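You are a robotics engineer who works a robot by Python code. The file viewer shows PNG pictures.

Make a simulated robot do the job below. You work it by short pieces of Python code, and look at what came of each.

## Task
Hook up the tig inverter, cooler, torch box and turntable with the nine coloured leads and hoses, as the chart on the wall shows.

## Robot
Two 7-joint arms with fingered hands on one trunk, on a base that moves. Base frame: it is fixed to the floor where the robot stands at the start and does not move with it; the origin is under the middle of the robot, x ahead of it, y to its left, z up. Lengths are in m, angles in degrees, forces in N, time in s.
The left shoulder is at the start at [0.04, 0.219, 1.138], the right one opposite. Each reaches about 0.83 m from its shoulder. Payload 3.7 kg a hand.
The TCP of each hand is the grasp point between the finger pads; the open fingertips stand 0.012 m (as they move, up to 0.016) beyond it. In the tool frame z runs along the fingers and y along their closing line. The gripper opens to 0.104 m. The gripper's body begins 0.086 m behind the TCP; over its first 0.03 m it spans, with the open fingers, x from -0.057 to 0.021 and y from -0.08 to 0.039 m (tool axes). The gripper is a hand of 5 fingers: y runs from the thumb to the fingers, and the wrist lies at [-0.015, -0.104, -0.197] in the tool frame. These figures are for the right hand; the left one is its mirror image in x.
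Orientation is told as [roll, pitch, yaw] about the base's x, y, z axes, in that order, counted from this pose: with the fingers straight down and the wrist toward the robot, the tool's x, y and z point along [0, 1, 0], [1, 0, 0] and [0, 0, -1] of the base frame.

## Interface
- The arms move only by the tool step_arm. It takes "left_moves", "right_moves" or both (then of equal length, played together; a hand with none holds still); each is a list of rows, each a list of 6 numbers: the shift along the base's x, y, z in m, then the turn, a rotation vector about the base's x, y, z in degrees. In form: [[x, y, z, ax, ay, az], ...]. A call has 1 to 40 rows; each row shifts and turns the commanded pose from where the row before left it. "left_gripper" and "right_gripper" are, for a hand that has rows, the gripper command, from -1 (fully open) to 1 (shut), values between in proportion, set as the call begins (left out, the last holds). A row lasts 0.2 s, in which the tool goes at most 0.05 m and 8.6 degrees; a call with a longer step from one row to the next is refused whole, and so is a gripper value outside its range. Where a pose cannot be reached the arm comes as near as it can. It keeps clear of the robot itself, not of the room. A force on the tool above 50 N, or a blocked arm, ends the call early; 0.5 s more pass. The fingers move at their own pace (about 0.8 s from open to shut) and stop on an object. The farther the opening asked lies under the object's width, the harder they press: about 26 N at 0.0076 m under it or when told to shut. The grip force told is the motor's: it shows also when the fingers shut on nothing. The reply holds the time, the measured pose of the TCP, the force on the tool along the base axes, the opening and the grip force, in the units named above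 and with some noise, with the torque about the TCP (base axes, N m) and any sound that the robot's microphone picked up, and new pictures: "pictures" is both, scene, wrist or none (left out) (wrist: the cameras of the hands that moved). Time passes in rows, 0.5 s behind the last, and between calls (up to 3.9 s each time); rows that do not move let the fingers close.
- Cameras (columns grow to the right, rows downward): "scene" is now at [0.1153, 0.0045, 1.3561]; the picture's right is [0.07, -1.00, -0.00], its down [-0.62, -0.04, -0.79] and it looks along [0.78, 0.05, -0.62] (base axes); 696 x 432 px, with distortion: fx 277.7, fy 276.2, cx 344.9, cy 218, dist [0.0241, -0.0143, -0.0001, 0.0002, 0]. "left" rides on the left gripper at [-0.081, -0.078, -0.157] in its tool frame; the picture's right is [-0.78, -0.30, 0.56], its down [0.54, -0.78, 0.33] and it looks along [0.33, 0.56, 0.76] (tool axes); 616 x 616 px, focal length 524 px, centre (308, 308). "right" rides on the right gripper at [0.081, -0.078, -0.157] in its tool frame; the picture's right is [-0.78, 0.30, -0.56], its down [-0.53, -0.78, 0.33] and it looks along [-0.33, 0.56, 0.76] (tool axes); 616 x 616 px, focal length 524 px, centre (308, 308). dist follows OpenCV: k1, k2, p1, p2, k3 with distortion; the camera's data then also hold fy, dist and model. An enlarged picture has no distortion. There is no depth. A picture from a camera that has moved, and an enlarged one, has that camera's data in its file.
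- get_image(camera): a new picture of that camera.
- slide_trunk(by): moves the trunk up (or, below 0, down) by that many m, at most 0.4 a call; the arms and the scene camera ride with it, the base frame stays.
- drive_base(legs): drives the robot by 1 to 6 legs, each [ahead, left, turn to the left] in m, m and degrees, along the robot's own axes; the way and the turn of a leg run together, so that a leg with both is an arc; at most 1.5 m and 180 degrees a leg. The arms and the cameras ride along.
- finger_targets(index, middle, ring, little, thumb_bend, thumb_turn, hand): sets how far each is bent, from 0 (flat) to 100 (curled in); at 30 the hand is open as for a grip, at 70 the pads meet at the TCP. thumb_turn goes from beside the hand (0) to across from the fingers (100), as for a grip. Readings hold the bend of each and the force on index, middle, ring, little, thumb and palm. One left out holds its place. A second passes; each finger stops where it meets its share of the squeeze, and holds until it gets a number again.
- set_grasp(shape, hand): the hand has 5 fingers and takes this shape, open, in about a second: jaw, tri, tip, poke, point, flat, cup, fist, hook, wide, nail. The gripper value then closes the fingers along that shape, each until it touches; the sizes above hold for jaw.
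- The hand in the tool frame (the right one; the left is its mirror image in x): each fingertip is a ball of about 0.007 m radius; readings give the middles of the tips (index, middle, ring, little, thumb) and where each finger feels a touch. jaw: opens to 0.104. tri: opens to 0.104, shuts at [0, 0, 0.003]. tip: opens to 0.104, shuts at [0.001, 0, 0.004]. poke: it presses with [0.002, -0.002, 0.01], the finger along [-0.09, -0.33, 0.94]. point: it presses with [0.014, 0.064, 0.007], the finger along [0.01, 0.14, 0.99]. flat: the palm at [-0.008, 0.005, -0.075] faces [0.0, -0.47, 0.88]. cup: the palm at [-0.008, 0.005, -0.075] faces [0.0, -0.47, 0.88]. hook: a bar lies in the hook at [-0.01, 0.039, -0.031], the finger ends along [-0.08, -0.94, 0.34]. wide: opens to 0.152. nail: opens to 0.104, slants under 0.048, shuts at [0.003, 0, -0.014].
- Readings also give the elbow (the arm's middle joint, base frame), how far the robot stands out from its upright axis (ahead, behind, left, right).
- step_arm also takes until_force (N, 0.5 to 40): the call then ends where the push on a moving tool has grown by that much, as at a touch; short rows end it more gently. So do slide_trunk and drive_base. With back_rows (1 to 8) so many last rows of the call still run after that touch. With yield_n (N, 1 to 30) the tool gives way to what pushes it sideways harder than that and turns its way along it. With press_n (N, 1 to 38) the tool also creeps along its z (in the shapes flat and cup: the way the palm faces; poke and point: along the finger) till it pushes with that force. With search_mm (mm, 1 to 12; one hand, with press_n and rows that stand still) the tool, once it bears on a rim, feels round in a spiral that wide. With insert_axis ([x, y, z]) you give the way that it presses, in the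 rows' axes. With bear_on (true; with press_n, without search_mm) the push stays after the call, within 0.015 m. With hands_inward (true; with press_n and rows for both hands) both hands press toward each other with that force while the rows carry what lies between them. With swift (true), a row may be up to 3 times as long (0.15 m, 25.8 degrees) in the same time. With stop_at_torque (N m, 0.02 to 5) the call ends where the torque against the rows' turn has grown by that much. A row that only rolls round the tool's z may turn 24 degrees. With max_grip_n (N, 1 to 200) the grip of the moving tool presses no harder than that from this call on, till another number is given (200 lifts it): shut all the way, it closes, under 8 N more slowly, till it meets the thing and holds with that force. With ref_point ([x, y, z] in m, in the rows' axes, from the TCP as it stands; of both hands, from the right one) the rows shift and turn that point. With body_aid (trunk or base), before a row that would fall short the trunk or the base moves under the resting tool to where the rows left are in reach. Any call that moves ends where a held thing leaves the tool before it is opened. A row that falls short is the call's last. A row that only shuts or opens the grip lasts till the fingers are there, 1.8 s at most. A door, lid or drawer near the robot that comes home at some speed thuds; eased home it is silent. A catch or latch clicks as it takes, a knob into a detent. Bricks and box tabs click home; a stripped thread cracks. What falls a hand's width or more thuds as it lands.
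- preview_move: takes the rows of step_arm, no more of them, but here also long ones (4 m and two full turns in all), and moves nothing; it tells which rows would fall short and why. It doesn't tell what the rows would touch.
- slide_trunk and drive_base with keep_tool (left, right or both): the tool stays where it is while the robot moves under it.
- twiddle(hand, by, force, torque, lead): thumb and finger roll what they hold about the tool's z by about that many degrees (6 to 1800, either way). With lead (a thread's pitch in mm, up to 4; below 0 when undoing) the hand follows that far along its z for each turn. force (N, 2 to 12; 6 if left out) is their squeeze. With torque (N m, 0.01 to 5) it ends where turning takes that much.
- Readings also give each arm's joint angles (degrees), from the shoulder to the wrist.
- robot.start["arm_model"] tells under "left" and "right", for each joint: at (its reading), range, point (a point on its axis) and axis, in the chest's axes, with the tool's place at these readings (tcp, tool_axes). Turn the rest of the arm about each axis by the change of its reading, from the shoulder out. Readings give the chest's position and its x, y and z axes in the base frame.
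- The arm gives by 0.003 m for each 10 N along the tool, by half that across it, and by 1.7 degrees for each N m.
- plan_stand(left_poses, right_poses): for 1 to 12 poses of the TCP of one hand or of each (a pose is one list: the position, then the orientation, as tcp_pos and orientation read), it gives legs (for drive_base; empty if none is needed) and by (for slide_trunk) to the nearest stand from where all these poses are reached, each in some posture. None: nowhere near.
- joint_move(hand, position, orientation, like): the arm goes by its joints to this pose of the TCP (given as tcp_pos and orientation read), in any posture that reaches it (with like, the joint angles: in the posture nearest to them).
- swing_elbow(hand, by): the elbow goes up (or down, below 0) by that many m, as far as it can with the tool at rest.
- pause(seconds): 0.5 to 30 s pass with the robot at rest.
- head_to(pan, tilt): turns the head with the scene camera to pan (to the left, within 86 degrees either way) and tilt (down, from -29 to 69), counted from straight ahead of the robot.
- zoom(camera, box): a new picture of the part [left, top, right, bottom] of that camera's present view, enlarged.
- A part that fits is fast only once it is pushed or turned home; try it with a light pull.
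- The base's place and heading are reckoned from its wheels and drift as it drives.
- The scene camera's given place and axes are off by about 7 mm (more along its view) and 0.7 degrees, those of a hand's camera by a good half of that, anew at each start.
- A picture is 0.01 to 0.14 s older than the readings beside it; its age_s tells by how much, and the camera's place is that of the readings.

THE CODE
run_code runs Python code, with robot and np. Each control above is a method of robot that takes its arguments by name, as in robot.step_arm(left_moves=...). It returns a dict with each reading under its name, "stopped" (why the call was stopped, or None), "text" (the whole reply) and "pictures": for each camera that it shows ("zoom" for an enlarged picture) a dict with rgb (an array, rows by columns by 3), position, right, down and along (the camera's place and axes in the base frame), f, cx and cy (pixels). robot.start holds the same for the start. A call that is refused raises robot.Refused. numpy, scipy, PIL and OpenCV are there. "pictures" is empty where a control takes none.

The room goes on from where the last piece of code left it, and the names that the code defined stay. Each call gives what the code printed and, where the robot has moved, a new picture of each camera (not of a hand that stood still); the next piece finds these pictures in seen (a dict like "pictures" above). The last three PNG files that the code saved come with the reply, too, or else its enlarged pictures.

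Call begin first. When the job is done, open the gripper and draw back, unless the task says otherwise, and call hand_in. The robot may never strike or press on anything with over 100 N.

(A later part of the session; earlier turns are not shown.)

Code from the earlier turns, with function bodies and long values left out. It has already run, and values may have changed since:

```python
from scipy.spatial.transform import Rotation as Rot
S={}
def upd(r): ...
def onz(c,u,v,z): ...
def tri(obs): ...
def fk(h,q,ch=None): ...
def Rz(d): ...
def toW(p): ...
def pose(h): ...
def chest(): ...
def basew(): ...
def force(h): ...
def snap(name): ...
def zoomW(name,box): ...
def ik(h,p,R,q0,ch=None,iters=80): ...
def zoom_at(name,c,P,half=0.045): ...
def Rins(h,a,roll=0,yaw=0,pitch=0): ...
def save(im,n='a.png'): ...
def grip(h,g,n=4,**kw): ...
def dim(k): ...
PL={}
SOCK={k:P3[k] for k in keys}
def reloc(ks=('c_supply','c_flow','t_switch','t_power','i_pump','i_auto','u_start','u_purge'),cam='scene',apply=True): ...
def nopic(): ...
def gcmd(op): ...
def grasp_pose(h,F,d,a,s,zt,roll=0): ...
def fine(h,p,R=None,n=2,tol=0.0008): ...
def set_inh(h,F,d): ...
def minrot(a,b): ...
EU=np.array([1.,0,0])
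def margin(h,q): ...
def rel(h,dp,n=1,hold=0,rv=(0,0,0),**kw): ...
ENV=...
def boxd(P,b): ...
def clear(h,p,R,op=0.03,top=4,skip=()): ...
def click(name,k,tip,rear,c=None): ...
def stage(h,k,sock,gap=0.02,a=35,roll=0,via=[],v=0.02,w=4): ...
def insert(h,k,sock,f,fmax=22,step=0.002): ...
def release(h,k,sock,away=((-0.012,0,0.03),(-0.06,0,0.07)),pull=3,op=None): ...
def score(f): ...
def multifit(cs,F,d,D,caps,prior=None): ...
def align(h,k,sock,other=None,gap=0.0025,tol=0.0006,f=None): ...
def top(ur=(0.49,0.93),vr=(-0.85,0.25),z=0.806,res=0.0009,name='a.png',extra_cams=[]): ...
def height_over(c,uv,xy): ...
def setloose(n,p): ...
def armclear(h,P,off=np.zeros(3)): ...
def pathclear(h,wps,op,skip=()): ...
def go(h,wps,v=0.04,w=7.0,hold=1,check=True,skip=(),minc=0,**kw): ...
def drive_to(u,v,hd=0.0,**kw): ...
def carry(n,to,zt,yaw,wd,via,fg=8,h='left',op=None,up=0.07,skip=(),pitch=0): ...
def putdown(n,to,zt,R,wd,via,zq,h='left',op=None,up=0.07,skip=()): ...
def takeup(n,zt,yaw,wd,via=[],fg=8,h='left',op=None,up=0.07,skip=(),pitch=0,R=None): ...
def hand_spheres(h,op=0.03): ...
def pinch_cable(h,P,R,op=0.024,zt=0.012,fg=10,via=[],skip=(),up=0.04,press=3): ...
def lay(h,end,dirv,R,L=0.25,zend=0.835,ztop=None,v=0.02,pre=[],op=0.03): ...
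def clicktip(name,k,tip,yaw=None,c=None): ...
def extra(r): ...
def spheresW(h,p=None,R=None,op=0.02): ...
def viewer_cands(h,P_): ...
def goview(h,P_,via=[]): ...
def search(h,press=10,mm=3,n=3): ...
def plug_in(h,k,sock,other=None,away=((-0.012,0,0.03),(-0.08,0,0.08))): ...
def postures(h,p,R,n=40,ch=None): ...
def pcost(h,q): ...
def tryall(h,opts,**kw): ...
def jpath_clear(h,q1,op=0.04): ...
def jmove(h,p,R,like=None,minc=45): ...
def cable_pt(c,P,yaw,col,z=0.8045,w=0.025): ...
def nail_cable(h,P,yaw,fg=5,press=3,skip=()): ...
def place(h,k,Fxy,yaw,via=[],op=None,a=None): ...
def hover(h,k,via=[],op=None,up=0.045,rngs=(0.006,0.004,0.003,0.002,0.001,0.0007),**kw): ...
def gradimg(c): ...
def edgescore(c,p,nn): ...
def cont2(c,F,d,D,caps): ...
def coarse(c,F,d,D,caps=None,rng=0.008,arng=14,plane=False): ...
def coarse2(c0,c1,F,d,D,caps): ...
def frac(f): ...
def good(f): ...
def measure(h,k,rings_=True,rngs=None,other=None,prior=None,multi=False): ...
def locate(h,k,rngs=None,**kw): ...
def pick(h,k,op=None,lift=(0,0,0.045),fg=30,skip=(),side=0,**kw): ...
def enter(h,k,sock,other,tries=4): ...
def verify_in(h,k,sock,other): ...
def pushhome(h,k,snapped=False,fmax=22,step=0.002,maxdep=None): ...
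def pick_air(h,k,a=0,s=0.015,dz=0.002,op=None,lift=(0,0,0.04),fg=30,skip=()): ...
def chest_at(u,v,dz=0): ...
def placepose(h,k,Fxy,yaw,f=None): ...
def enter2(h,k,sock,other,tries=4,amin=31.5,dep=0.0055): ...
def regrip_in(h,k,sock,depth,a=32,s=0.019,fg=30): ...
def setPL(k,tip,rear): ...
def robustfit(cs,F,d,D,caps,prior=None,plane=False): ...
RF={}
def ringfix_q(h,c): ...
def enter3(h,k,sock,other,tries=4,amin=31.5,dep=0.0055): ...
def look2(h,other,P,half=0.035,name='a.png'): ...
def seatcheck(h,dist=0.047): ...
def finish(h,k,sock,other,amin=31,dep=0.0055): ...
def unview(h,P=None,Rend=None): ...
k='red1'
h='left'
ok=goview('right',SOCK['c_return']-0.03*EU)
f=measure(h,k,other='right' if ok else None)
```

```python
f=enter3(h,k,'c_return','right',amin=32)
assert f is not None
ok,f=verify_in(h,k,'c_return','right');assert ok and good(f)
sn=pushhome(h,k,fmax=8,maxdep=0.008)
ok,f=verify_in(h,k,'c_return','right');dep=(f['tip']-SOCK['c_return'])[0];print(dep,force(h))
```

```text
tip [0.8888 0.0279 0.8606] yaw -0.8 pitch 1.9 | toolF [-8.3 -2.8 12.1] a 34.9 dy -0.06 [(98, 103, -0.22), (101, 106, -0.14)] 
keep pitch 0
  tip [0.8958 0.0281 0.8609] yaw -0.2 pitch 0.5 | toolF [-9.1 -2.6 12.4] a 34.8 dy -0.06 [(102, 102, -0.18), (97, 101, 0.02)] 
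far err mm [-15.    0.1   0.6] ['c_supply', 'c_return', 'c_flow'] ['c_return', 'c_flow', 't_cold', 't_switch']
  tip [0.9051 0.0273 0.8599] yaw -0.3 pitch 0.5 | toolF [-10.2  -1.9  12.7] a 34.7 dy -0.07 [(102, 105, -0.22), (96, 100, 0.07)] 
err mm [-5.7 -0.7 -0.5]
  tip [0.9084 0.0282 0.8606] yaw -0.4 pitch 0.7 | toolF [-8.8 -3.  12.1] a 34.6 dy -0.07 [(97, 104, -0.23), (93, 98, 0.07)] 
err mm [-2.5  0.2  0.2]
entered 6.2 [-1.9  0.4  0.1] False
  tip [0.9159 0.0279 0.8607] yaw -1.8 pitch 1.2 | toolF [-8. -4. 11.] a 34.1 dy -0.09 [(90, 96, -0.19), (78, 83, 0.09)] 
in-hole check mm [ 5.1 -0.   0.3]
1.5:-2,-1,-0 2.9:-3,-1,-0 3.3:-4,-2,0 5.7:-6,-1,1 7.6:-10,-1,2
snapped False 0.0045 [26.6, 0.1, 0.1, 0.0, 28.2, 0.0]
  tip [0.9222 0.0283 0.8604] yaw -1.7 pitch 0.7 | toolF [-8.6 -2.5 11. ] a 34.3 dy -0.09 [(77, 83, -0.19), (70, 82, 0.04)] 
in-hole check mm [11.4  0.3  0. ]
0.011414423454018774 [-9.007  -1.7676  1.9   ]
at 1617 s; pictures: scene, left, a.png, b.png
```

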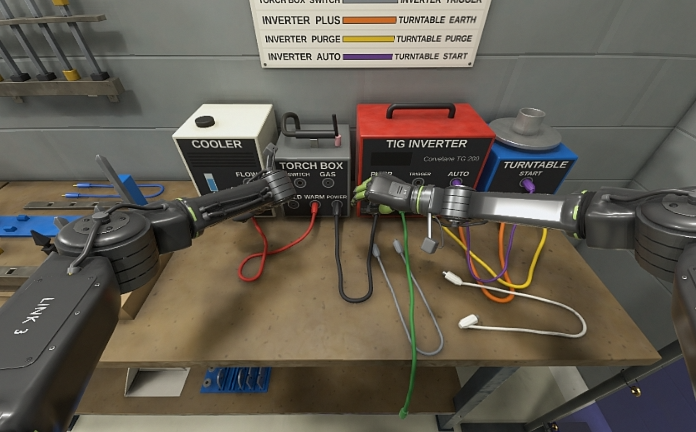

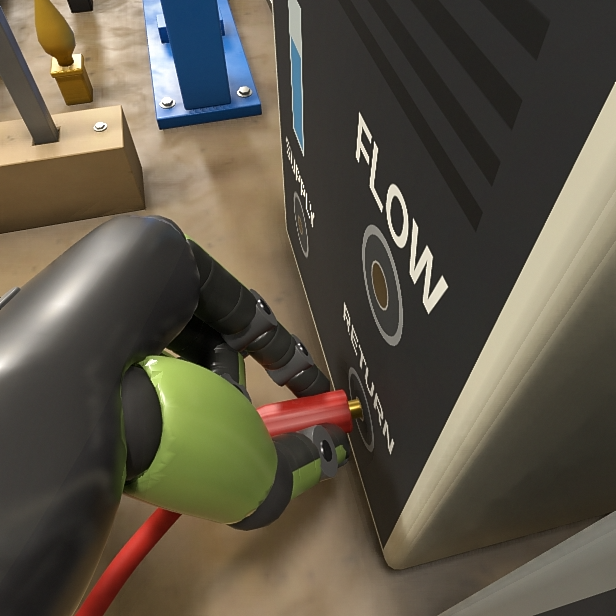

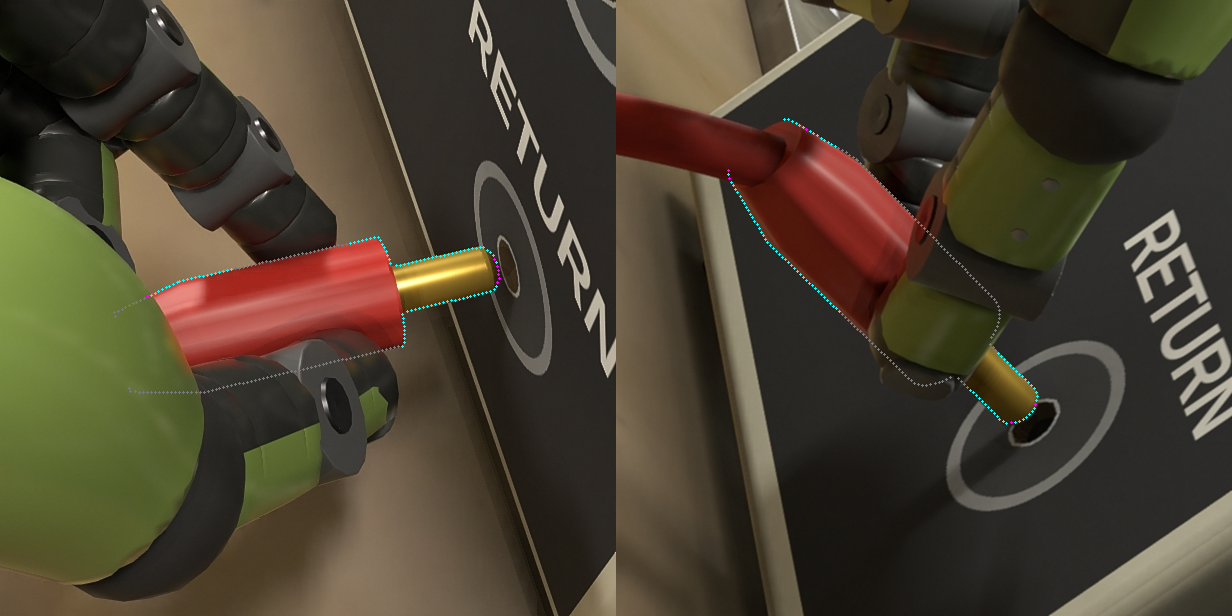

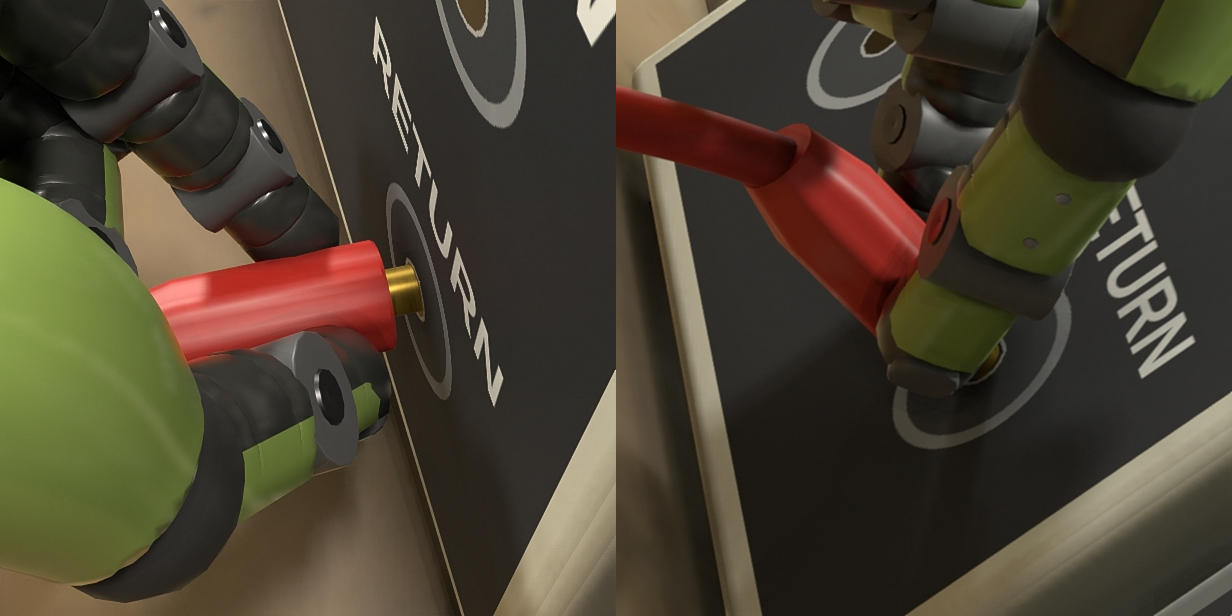

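```python
rel(h,[-0.003,0,0],2,2);print(force(h).round(1))
grip(h,gcmd(0.027),4)
rel(h,[-0.006,0,0.001],2,2)
grip(h,1,8,max_grip_n=30);set_inh(h,SOCK['c_return']+(0.0112-dim(k)[5])*EU,EU);print(S[h+'_opening'],S[h+'_finger forces'],force(h).round(1))
ok,f=verify_in(h,k,'c_return','right')
assert ok and good(f)
sn=pushhome(h,k,maxdep=0.011)
look2(h,'right',SOCK['c_return']-0.015*EU,name='c.png')
if sn:release(h,k,'c_return')
```

```text
[-4.5 -1.2 -0.3]
0.0077 [20.0, 0.1, 0.0, 0.0, 21.9, 0.1] [-0.2 -0.3  3.3]
  tip [0.9218 0.0278 0.8609] yaw -1.4 pitch 3.2 | toolF [-11.2  -3.3  16.5] a 32.2 dy -0.09 [(92, 104, 0.05), (103, 115, 0.21)] 
in-hole check mm [11.  -0.2  0.6]
slip/side guard
-0.7:-4,-1,3 0.8:-8,0,3 2.7:-13,-1,6 2.8:-17,-1,6 8.4:0,1,11
snapped False 0.0092 [11.9, 0.0, 0.1, 0.1, 8.2, 0.0]
at 1629 s; pictures: scene, left, b.png, c.png
```

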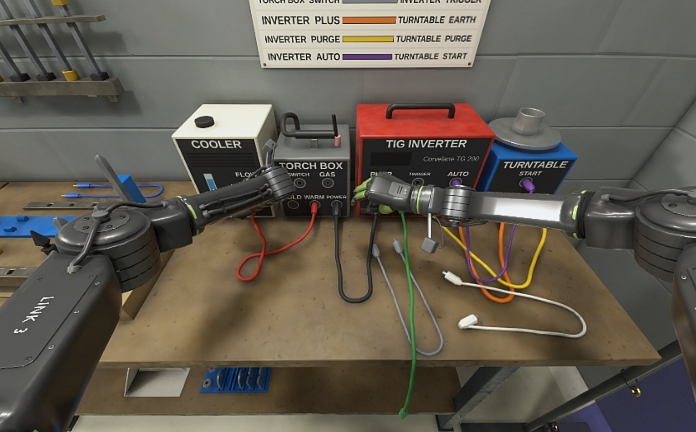

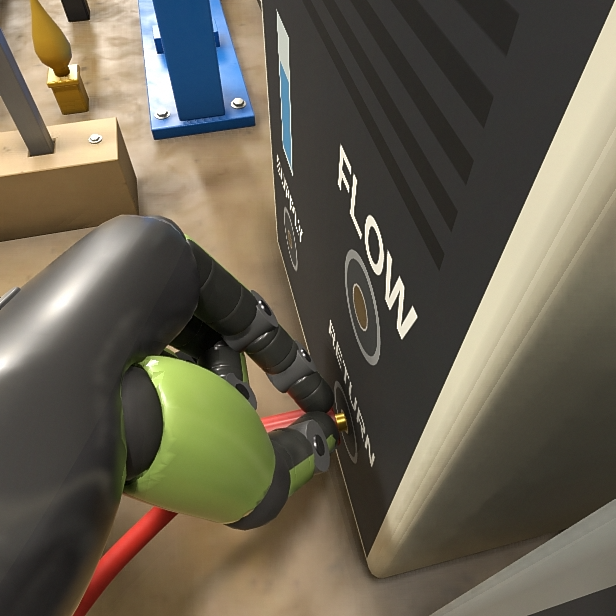

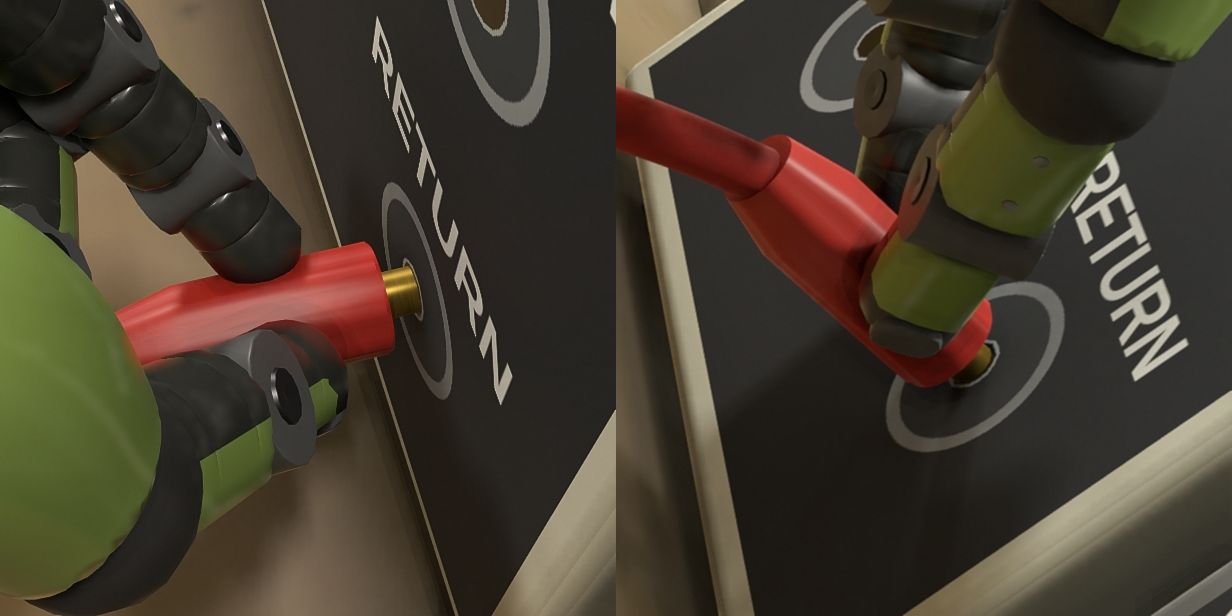

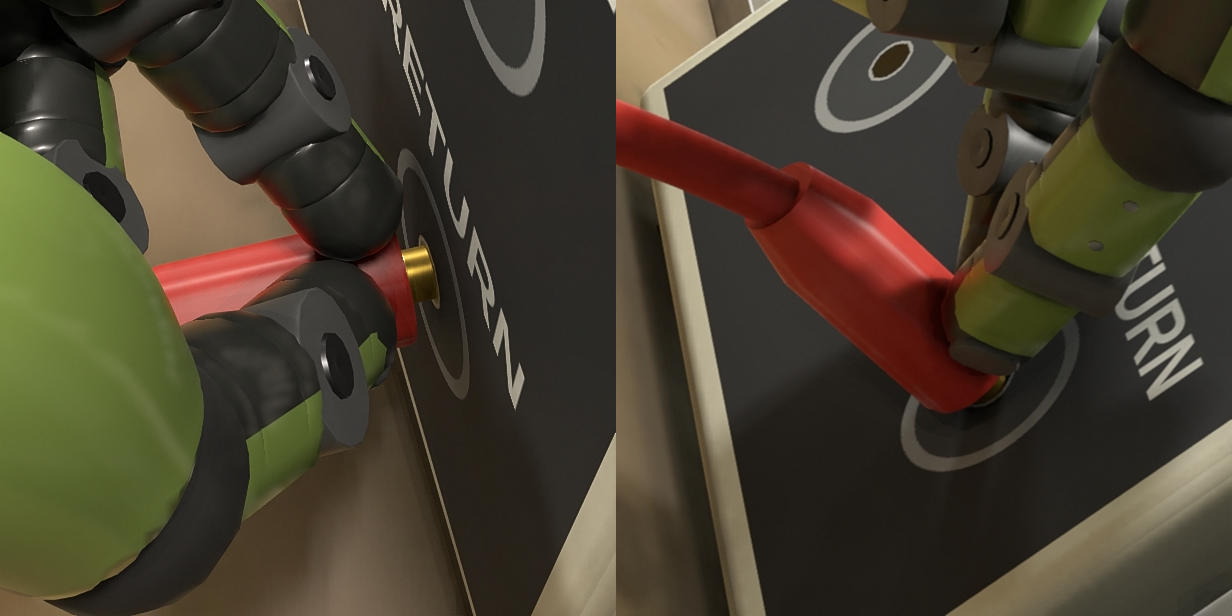

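```python
rel(h,[-0.001,0,0.003],1,1)
grip(h,gcmd(0.029),4)
rel(h,[-0.008,0,0.002],2,2);print(force(h).round(1))
def regrip_in(h,k,sock,depth,a=33,s=0.019,fg=30,dz=0.0):
    F=SOCK[sock]+(depth-dim(k)[5])*EU;R=Rins(h,a)
    upd(robot.pause(seconds=0.5));c=snap(h);x,piv=ringfix_q(h,c);p0=pose(h)[0];off=Rot.from_rotvec(x[3:]).as_matrix()@(p0-piv)+piv+x[:3]-p0;print('off',(off*1000).round(1))
    p=F-s*EU-R@np.array([0,0,0.002])-off+[0,0,dz]
    go(h,[(p,R)],v=0.006,w=2,hold=2,check=False,until_force=5);fine(h,p,R)
    print('at',((pose(h)[0]-p)*1000).round(1),force(h).round(1),S[h+'_finger forces'])
    grip(h,1,8,max_grip_n=fg);set_inh(h,F-off,EU);print(S[h+'_opening'],S[h+'_finger forces'],force(h).round(1))
regrip_in(h,k,'c_return',0.0118,a=34,dz=-0.001)
ok,f=verify_in(h,k,'c_return','right')
```

```text
[-0.7 -0.3  0.6]
off [ 0.3  0.7 -0. ]
at [-2.6 -0.3 -0.1] [0.2 0.3 0. ] [0.1, 0.1, 0.0, 0.0, 0.0, 0.0]
0.0113 [24.6, 0.0, 0.1, 0.1, 24.0, 0.1] [0.7 0.8 0.8]
  tip [0.9229 0.0278 0.8608] yaw -0.1 pitch 1.1 | toolF [-18.4   0.6  12.9] a 32.7 dy -0.00 [(85, 99, 0.1), (67, 71, 0.01)] 
in-hole check mm [12.1 -0.2  0.5]
at 1639 s; pictures: scene, left, b.png
```

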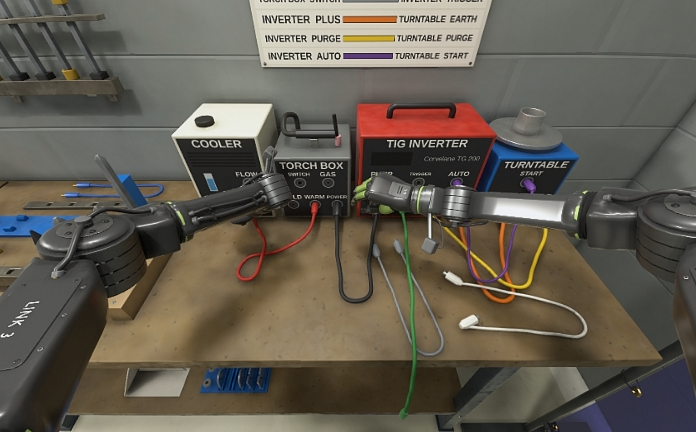

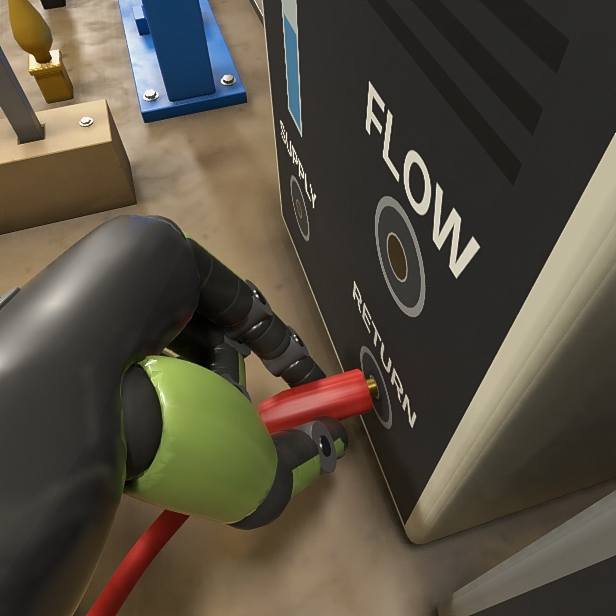

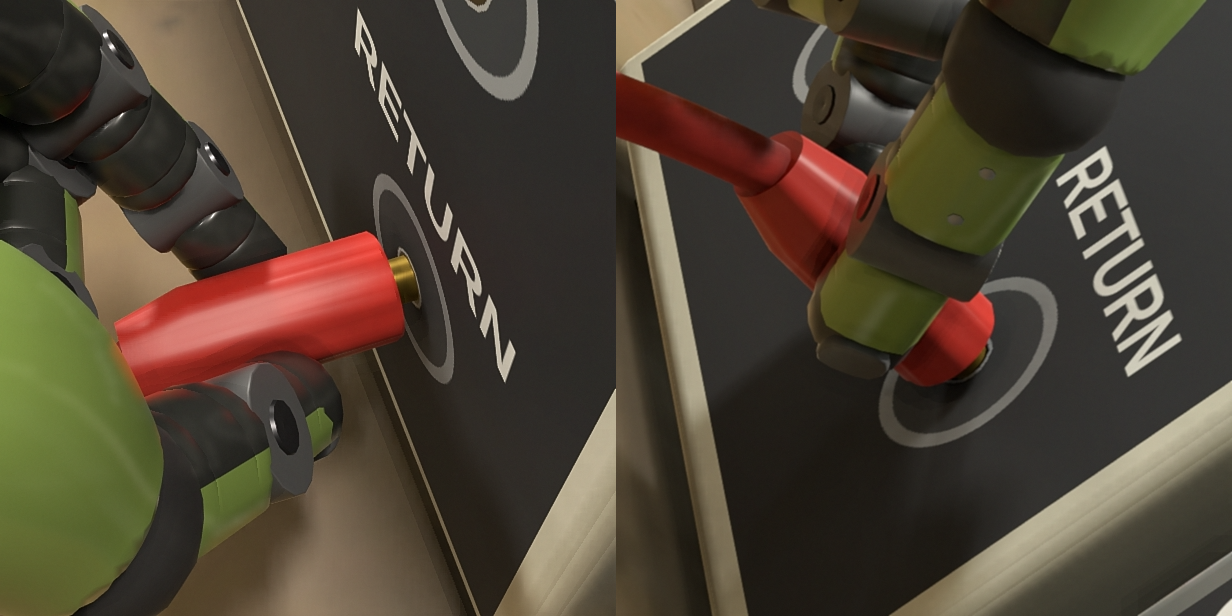

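```python
sn=pushhome(h,k,maxdep=0.011)
look2(h,'right',SOCK['c_return']-0.015*EU,name='c.png')
if sn:release(h,k,'c_return')
```

```text
0.4:-2,0,-0 1.1:-7,0,1 2.6:-12,1,-0 5.4:-10,1,0['heard: snap'] 7.3:-12,1,0 7.8:-16,0,0
snapped True 0.0113 [24.2, 0.0, 0.1, 0.1, 24.5, 0.0]
pull -1.8:-6.8 -2.1:-5.1 -4.2:-0.1 -4.4:1.8 -3.8:4.6
released [-0.2 -0.5  0.4] []
at 1655 s; pictures: scene, left, c.png
```

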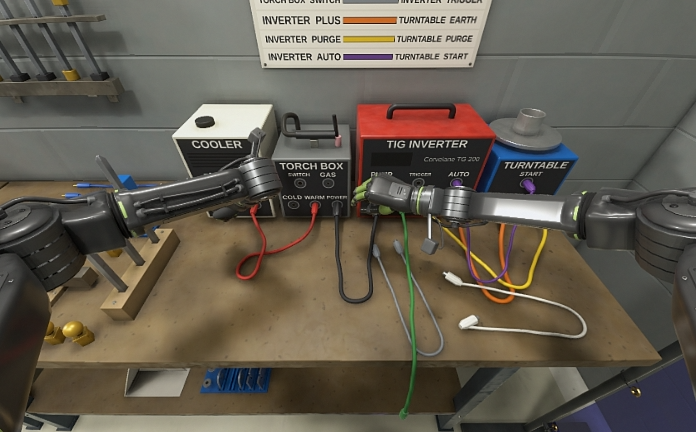

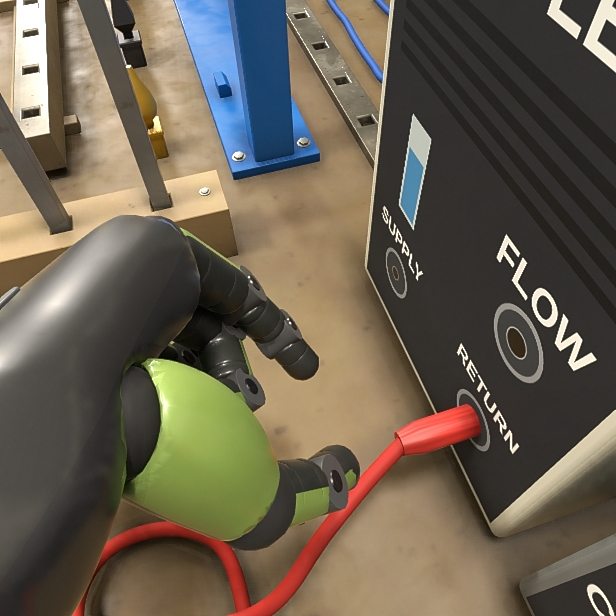

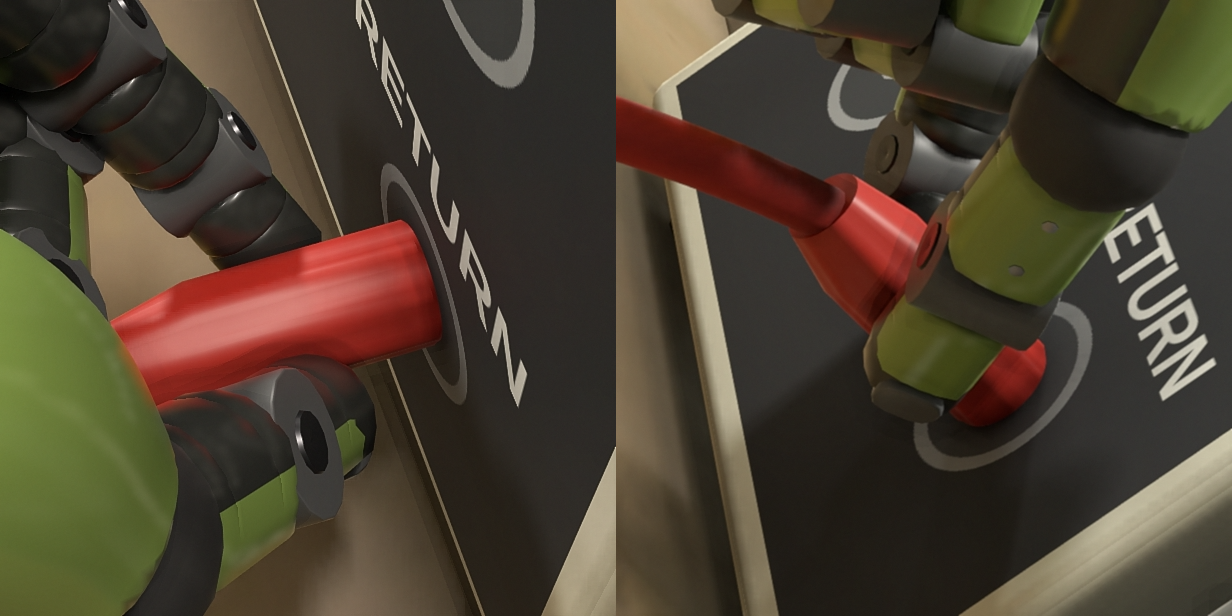

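```python
unview('right',[0.62,-0.40,1.12],Rins('right',10,0,70))
go('left',[(np.array([0.72,0.02,1.08]),Rins('left',20,0,-35)),(np.array([0.60,0.0,1.20]),Rins('left',10,0,-70))])
upd(robot.slide_trunk(by=min(0.08,S['trunk travel left (down, up)'][1]-0.005)))
for n in ENV: print(n,np.round(ENV[n],3).tolist())
print(pose('left')[0],pose('right')[0],toW(S['left_elbow']),toW(S['right_elbow']))
```

```text
right [113.0, 50.9, -81.2, 125.1, -101.0, 96.9, -85.6] [ 0.4204 -0.6809  1.2387]
table [[0.505, -0.83, 0.76], [1.25, 1.1, 0.8]]
cooler [[0.911, -0.02, 0.8], [1.15, 0.175, 1.072]]
torch [[0.911, -0.245, 0.8], [1.1, -0.043, 1.012]]
torchtop [[0.96, -0.23, 1.0], [1.04, -0.06, 1.1]]
inv [[0.911, -0.583, 0.8], [1.15, -0.262, 1.072]]
invh [[0.98, -0.52, 1.0], [1.03, -0.33, 1.12]]
turn [[0.911, -0.805, 0.8], [1.1, -0.607, 1.012]]
disc [[0.92, -0.79, 1.0], [1.09, -0.62, 1.045]]
curtain [[-1.0, -1.3, 0.0], [1.0, -1.0, 2.0]]
pickblock [[0.595, 0.23, 0.8], [0.84, 0.285, 0.84]]
pickets [[0.64, 0.25, 0.8], [0.802, 0.27, 1.1]]
wall [[1.17, -2.0, 0.0], [1.5, 3.0, 3.0]]
rail [[0.68, 0.365, 0.8], [0.72, 0.8, 0.845]]
spears [[0.755, 0.35, 0.8], [0.8, 0.85, 0.9]]
jigpost [[0.87, 0.32, 0.8], [0.93, 0.37, 1.0]]
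jigpost2 [[0.87, 0.8, 0.8], [0.93, 0.88, 1.0]]
jig [[0.84, 0.3, 0.8], [0.95, 0.88, 0.825]]
pick2 [[0.58, 0.85, 0.8], [0.85, 0.95, 1.12]]
block [[0.539, 0.434, 0.8], [0.571, 0.466, 0.816]]
fin2 [[0.539, 0.336, 0.8], [0.571, 0.368, 0.863]]
fin1 [[0.537, 0.279, 0.8], [0.569, 0.311, 0.863]]
collar [[0.539, 0.386, 0.8], [0.571, 0.418, 0.824]]
[ 0.6009 -0.0003  1.2785] [ 0.6184 -0.3984  1.1976] [0.3884 0.2502 1.3262] [ 0.4227 -0.6817  1.3185]
at 1664 s; pictures: scene, right, left
```

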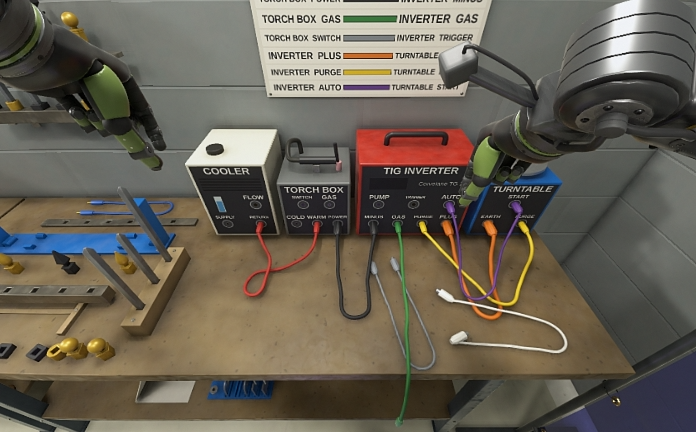

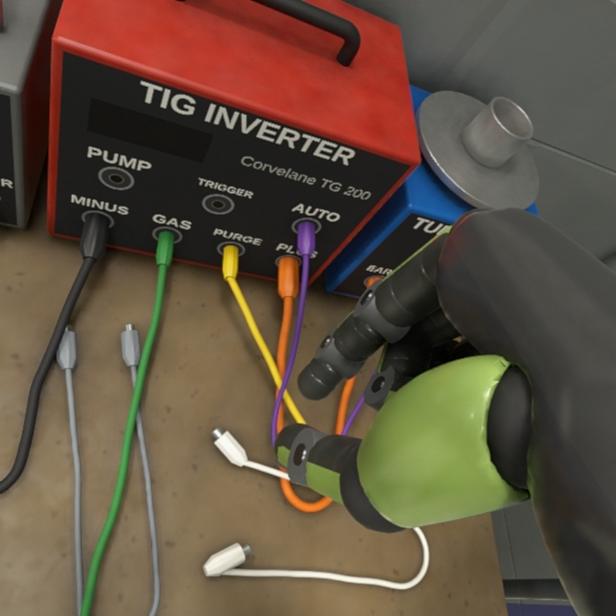

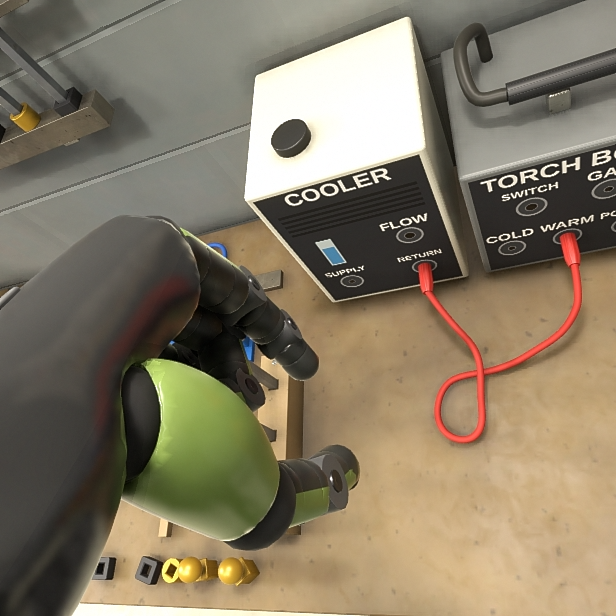

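```python
go('right',[(np.array([0.62,-0.48,1.27]),None)])
go('left',[(np.array([0.60,0.06,1.32]),None)])
drive_to(0.15,0.10)
reloc(['c_supply','c_flow','t_switch','t_gas','i_pump','t_cold','i_trigger'])
r=upd(robot.head_to(pan=60,tilt=55));im1=r['pictures']['scene']['rgb']
r=upd(robot.head_to(pan=0,tilt=69));im2=r['pictures']['scene']['rgb']
save(np.vstack([im1,im2]))
r=upd(robot.head_to(pan=20,tilt=42))
```

```text
reloc 7 shift mm [-2.9  4.9] deg -0.01 res mm [0.07 0.06 0.12 0.15 0.09 0.11 0.1 ] base [ 0.146  0.103 -0.262]
at 1674 s; pictures: scene, right, left, a.png
```

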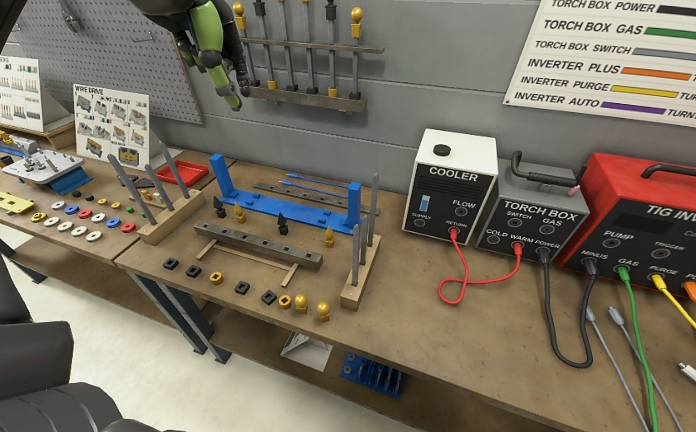

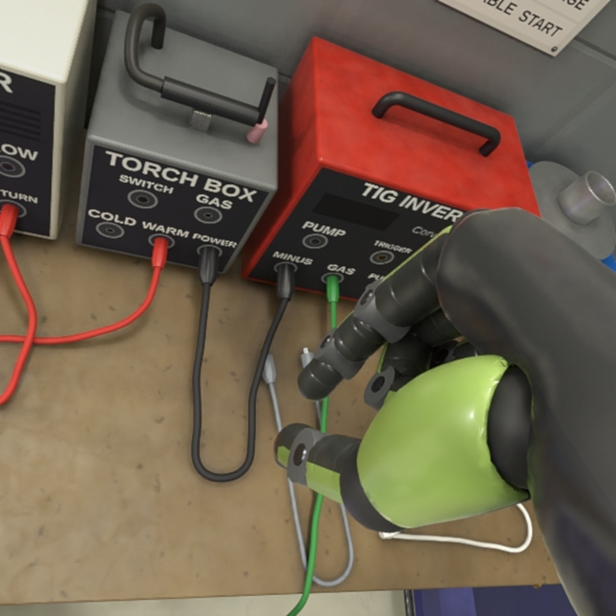

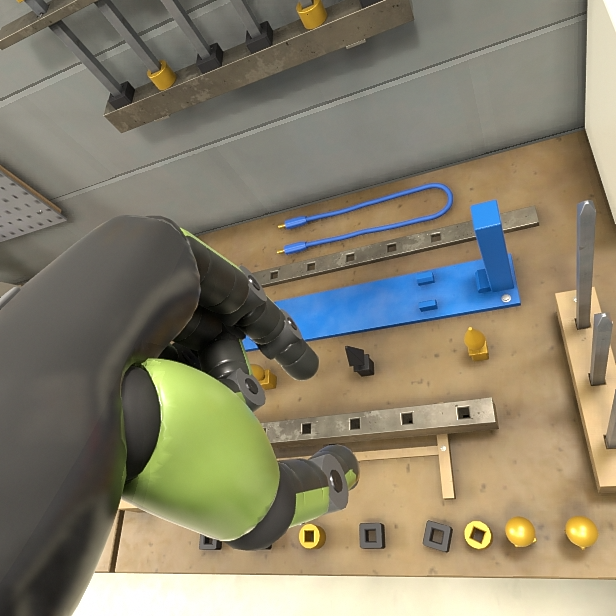

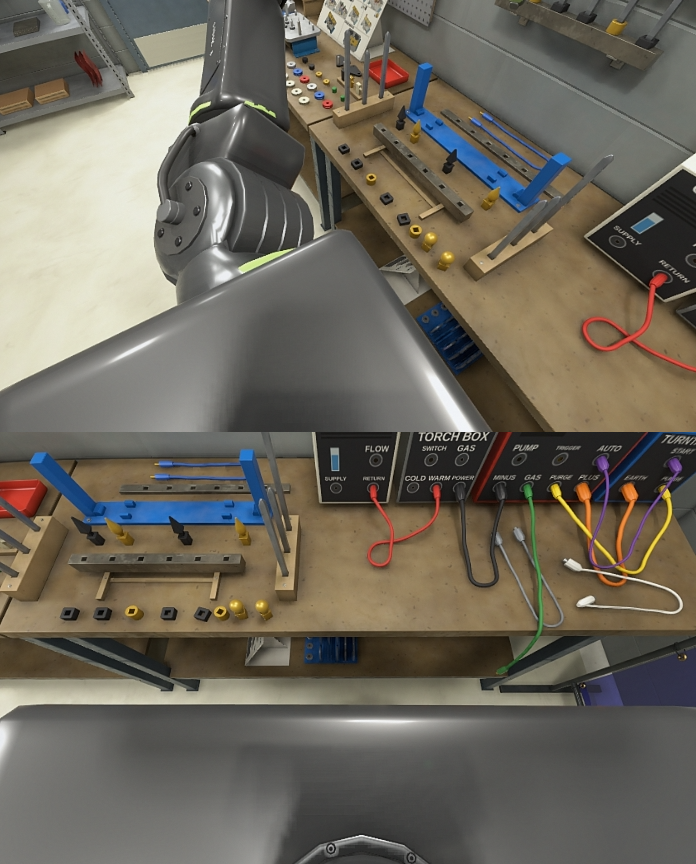

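```python
cL=snap('left');cS=snap('scene')
top(ur=(0.49,1.22),vr=(0.15,1.05),res=0.0009)
for nm,px in dict(tipN=(278,253),rearN=(305,244),tipF=(279,227),rearF=(305,219),bend=(450,197)).items(): print(nm,onz(cL,*px,0.808).round(4))
z=zoomW('left',[260,150,480,370]);save(z['rgb'],'b.png')
```

```text
tipN [1.0182 0.6875 0.808 ]
rearN [1.0233 0.6351 0.808 ]
tipF [1.0749 0.6881 0.808 ]
rearF [1.0774 0.6361 0.808 ]
bend [1.0453 0.3837 0.808 ]
at 1674 s; pictures: a.png, b.png
```

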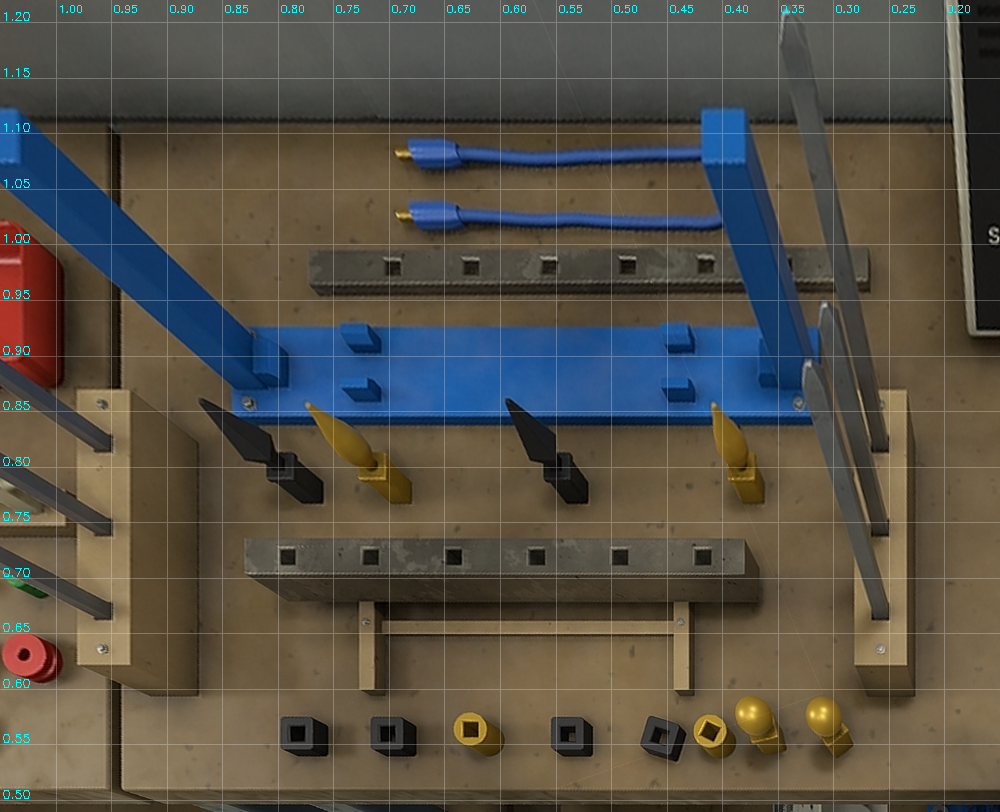

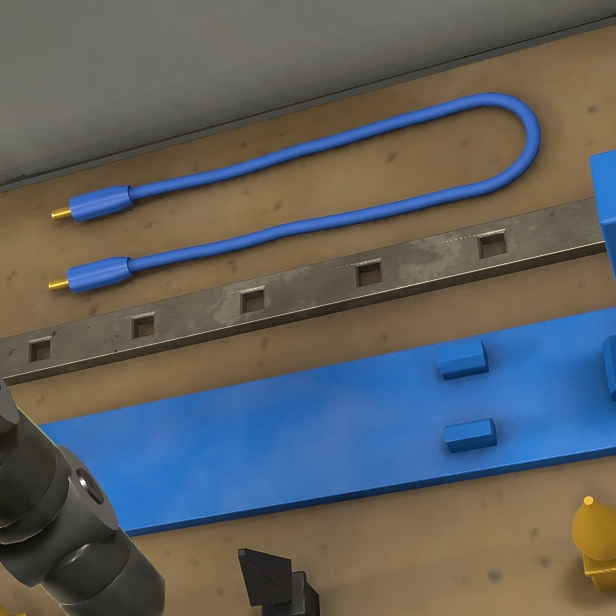

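```python
cS=snap('scene');zs=zoom_at('scene',cS,np.array([1.12,0.6,1.15]),0.22);save(zs['rgb'],'a.png')
cL=snap('left');save(cL['rgb'],'b.png')
```

```text
at 1674 s; pictures: a.png, b.png
```

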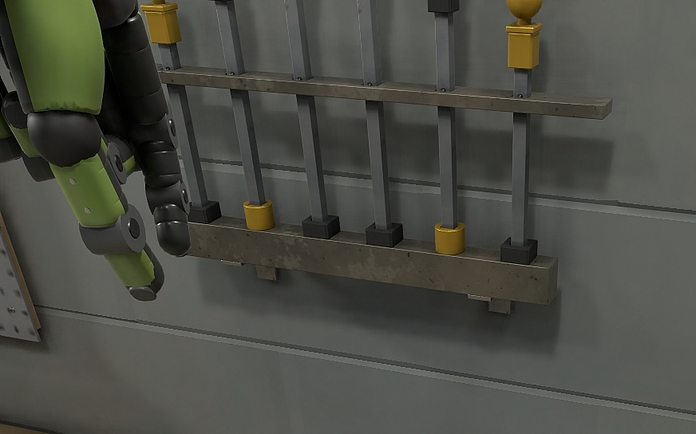

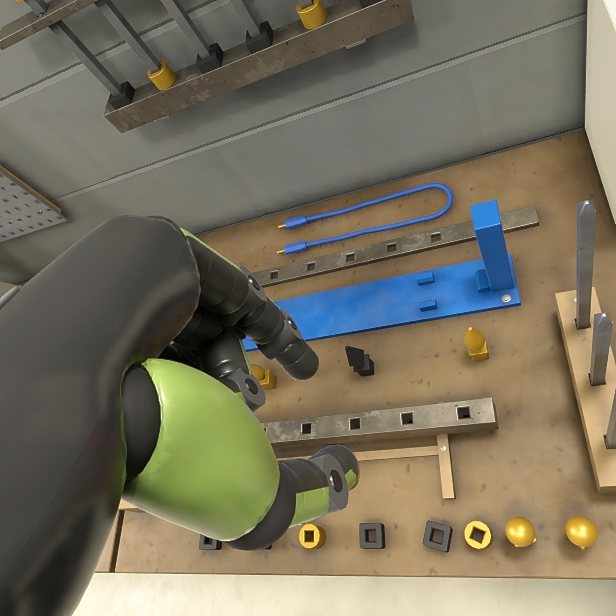

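```python
print('rack corner',tri([(zs,546,304),(cL,413,22)]))
print('yellow collar',tri([(zs,450,242),(cL,313,14)]),tri([(zs,258,217),(cL,162,76)]))
print('post top',tri([(cS,355,186),(cL,485,212)]))
print('spear tip',tri([(cS,279,213),(cL,346,346)]))
print('picket tip',tri([(cS,376,173),(cL,586,201)]))
ENV['wall']=np.array([[1.13,-2,0],[1.5,3,3]]) if isinstance(ENV['wall'],np.ndarray) else type(ENV['wall'])([[1.13,-2,0],[1.5,3,3]])
print(type(ENV['wall']));nopic()
```

```text
rack corner (array([1.0523, 0.3641, 1.1148]), [0.0015, 0.0015])
yellow collar (array([1.0732, 0.468 , 1.1541]), [0.0003, 0.0003]) (array([1.073 , 0.6785, 1.1558]), [0.0004, 0.0004])
post top (array([0.8861, 0.3309, 0.9663]), [0.0, 0.0])
spear tip (array([0.7815, 0.5357, 0.8867]), [0.0018, 0.0018])
picket tip (array([0.7804, 0.2492, 1.0945]), [0.0002, 0.0002])
<class 'tuple'>
at 1674 s; pictures: a.png
```

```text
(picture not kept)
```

```python
ENV['wall']=([1.11,-2,0],[1.5,3,3]);ENV['rack']=([1.045,0.27,1.085],[1.11,0.82,1.5])
ENV['flatbar']=([0.955,0.265,0.8],[0.988,0.77,0.812]);ENV['jigpost']=([0.865,0.31,0.8],[0.91,0.355,0.97]);ENV['jigpost2']=([0.865,0.79,0.8],[0.91,0.84,0.97])
ENV['pick2']=([0.59,0.865,0.8],[0.85,0.925,1.105]);ENV['spears']=([0.765,0.36,0.8],[0.795,0.79,0.892])
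print(type(ENV['table'][0]))
for n in('wall','rack','flatbar','jigpost','jigpost2','pick2','spears'):ENV[n]=tuple(np.array(x,float) for x in ENV[n])
def chest_hd(u,v,hd,z):
    c,C=chest();bu,bv,bh=basew();Q=Rz(hd-bh);c2=np.array([u,v,0])+Q@(c-[bu,bv,0]);c2[2]=z;return c2,Q@C
h='right';k='blue1';setPL(k,(1.020,0.688),(1.025,0.635));F,d=PL[k]
qn=[84,0,-99,77,-132,77,-91]
for b in[(0.21,0.78,35),(0.21,0.72,35),(0.21,0.72,45),(0.21,0.66,55)]:
    p,R=grasp_pose(h,F,d,a=0,s=0.016,zt=0.012,roll=-4);q,e=ik(h,p,R,qn,chest_hd(*b,1.14));ch=chest_hd(*b,1.14)
    print(b,'pick',q.round(0),round(e,3),round(margin(h,q)),armclear(h,fk(h,q,ch)[2]),fk(h,q,ch)[2][3].round(2),clear(h,p,R,0.028,4)[2:])
    ch=chest_hd(*b,1.22)
    for P_,pit,yw in[((0.97,0.62,1.0),-15,80),((0.96,0.58,1.2),-45,60),((0.96,0.56,1.4),-70,45),((0.96,0.56,1.56),-95,35)]:
        R=Rins(h,0,0,yw,pit);q,e=ik(h,np.array(P_),R,q,ch);print('   ',P_,q.round(0),round(e,3),round(margin(h,q)),clear(h,np.array(P_),R,0.017,1))
```

```text
<class 'list'>
blue1 [1.0215 0.6719 0.8085] 95.4
(0.21, 0.78, 35) pick [  82.   60. -108.   57. -110.   33. -134.] 0.0 38 (95, 'link3', 'spears') [0.66 0.51 1.11] [(6, 'thumb', 'flatbar'), (16, 'th2', 'flatbar')]
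    (0.97, 0.62, 1.0) [  96.   79. -103.   81. -111.   49. -119.] 0.0 44 [(34, 'kn1', 'rack')]
    (0.96, 0.58, 1.2) [ 111.   92.  -90.   91. -110.   59.  -99.] 0.0 53 [(47, 'idx2', 'rack')]
    (0.96, 0.56, 1.4) [ 122.   86.  -78.   89. -122.   67.  -78.] 0.0 42 [(63, 'idx1', 'rack')]
    (0.96, 0.56, 1.56) [ 128.   74.  -73.   81. -142.   63.  -58.] 0.0 22 [(87, 'idx', 'rack')]
(0.21, 0.72, 35) pick [  81.   53. -106.   55. -115.   37. -127.] 0.0 41 (94, 'link3', 'spears') [0.67 0.48 1.11] [(6, 'thumb', 'flatbar'), (16, 'th2', 'flatbar')]
    (0.97, 0.62, 1.0) [  93.   72. -101.   82. -115.   52. -110.] 0.0 46 [(34, 'kn1', 'rack')]
    (0.96, 0.58, 1.2) [ 108.   87.  -89.   95. -116.   60.  -88.] 0.0 48 [(47, 'idx2', 'rack')]
    (0.96, 0.56, 1.4) [ 120.   81.  -78.   92. -127.   70.  -69.] 0.0 37 [(63, 'idx1', 'rack')]
    (0.96, 0.56, 1.56) [ 125.   69.  -74.   83. -147.   67.  -50.] 0.0 17 [(87, 'idx', 'rack')]
(0.21, 0.72, 45) pick [  83.   70. -109.   66. -120.   36. -120.] 0.0 38 (98, 'link3', 'spears') [0.69 0.48 1.12] [(6, 'thumb', 'flatbar'), (16, 'th2', 'flatbar')]
    (0.97, 0.62, 1.0) [  96.   90. -102.   89. -117.   53. -110.] 0.0 45 [(34, 'kn1', 'rack')]
    (0.96, 0.58, 1.2) [ 111.  102.  -86.   99. -116.   65.  -93.] 0.0 45 [(47, 'idx2', 'rack')]
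    (0.96, 0.56, 1.4) [ 120.   93.  -70.   96. -128.   76.  -75.] 0.0 36 [(63, 'idx1', 'rack')]
    (0.96, 0.56, 1.56) [ 125.   79.  -65.   88. -149.   73.  -59.] 0.0 15 [(87, 'idx', 'rack')]
(0.21, 0.66, 55) pick [  84.   79. -111.   72. -125.   39. -112.] 0.0 36 (100, 'link3', 'spears') [0.71 0.45 1.13] [(6, 'thumb', 'flatbar'), (16, 'th2', 'flatbar')]
    (0.97, 0.62, 1.0) [  96.   99. -101.   94. -121.   57. -104.] 0.0 43 [(34, 'kn1', 'rack')]
    (0.96, 0.58, 1.2) [ 109.  111.  -81.  105. -120.   71.  -88.] 0.0 36 [(47, 'idx2', 'rack')]
    (0.96, 0.56, 1.4) [ 116.   99.  -62.  102. -133.   84.  -73.] 0.0 31 [(63, 'idx1', 'rack')]
    (0.96, 0.56, 1.56) [ 121.   83.  -55.   93. -156.   81.  -62.] 0.0 8 [(87, 'idx', 'rack')]
at 1674 s; pictures: none, as the robot has not moved
```

```python
drive_to(0.13,0.76);print(basew())
drive_to(0.20,0.76,35);print(basew())
r=upd(robot.head_to(pan=-42,tilt=42))
print(pose('right')[0],pose('left')[0])
top(ur=(0.49,1.22),vr=(0.15,1.05),res=0.0009)
```

```text
(np.float64(0.1316345371302745), np.float64(0.7312309712309543), np.float64(-0.5622513835055329))
(np.float64(0.20151829757096376), np.float64(0.7636653669655498), np.float64(35.63774861649446))
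[0.6961 0.8103 1.2688] [0.3609 1.2356 1.3184]
at 1684 s; pictures: scene, right, left, a.png
```

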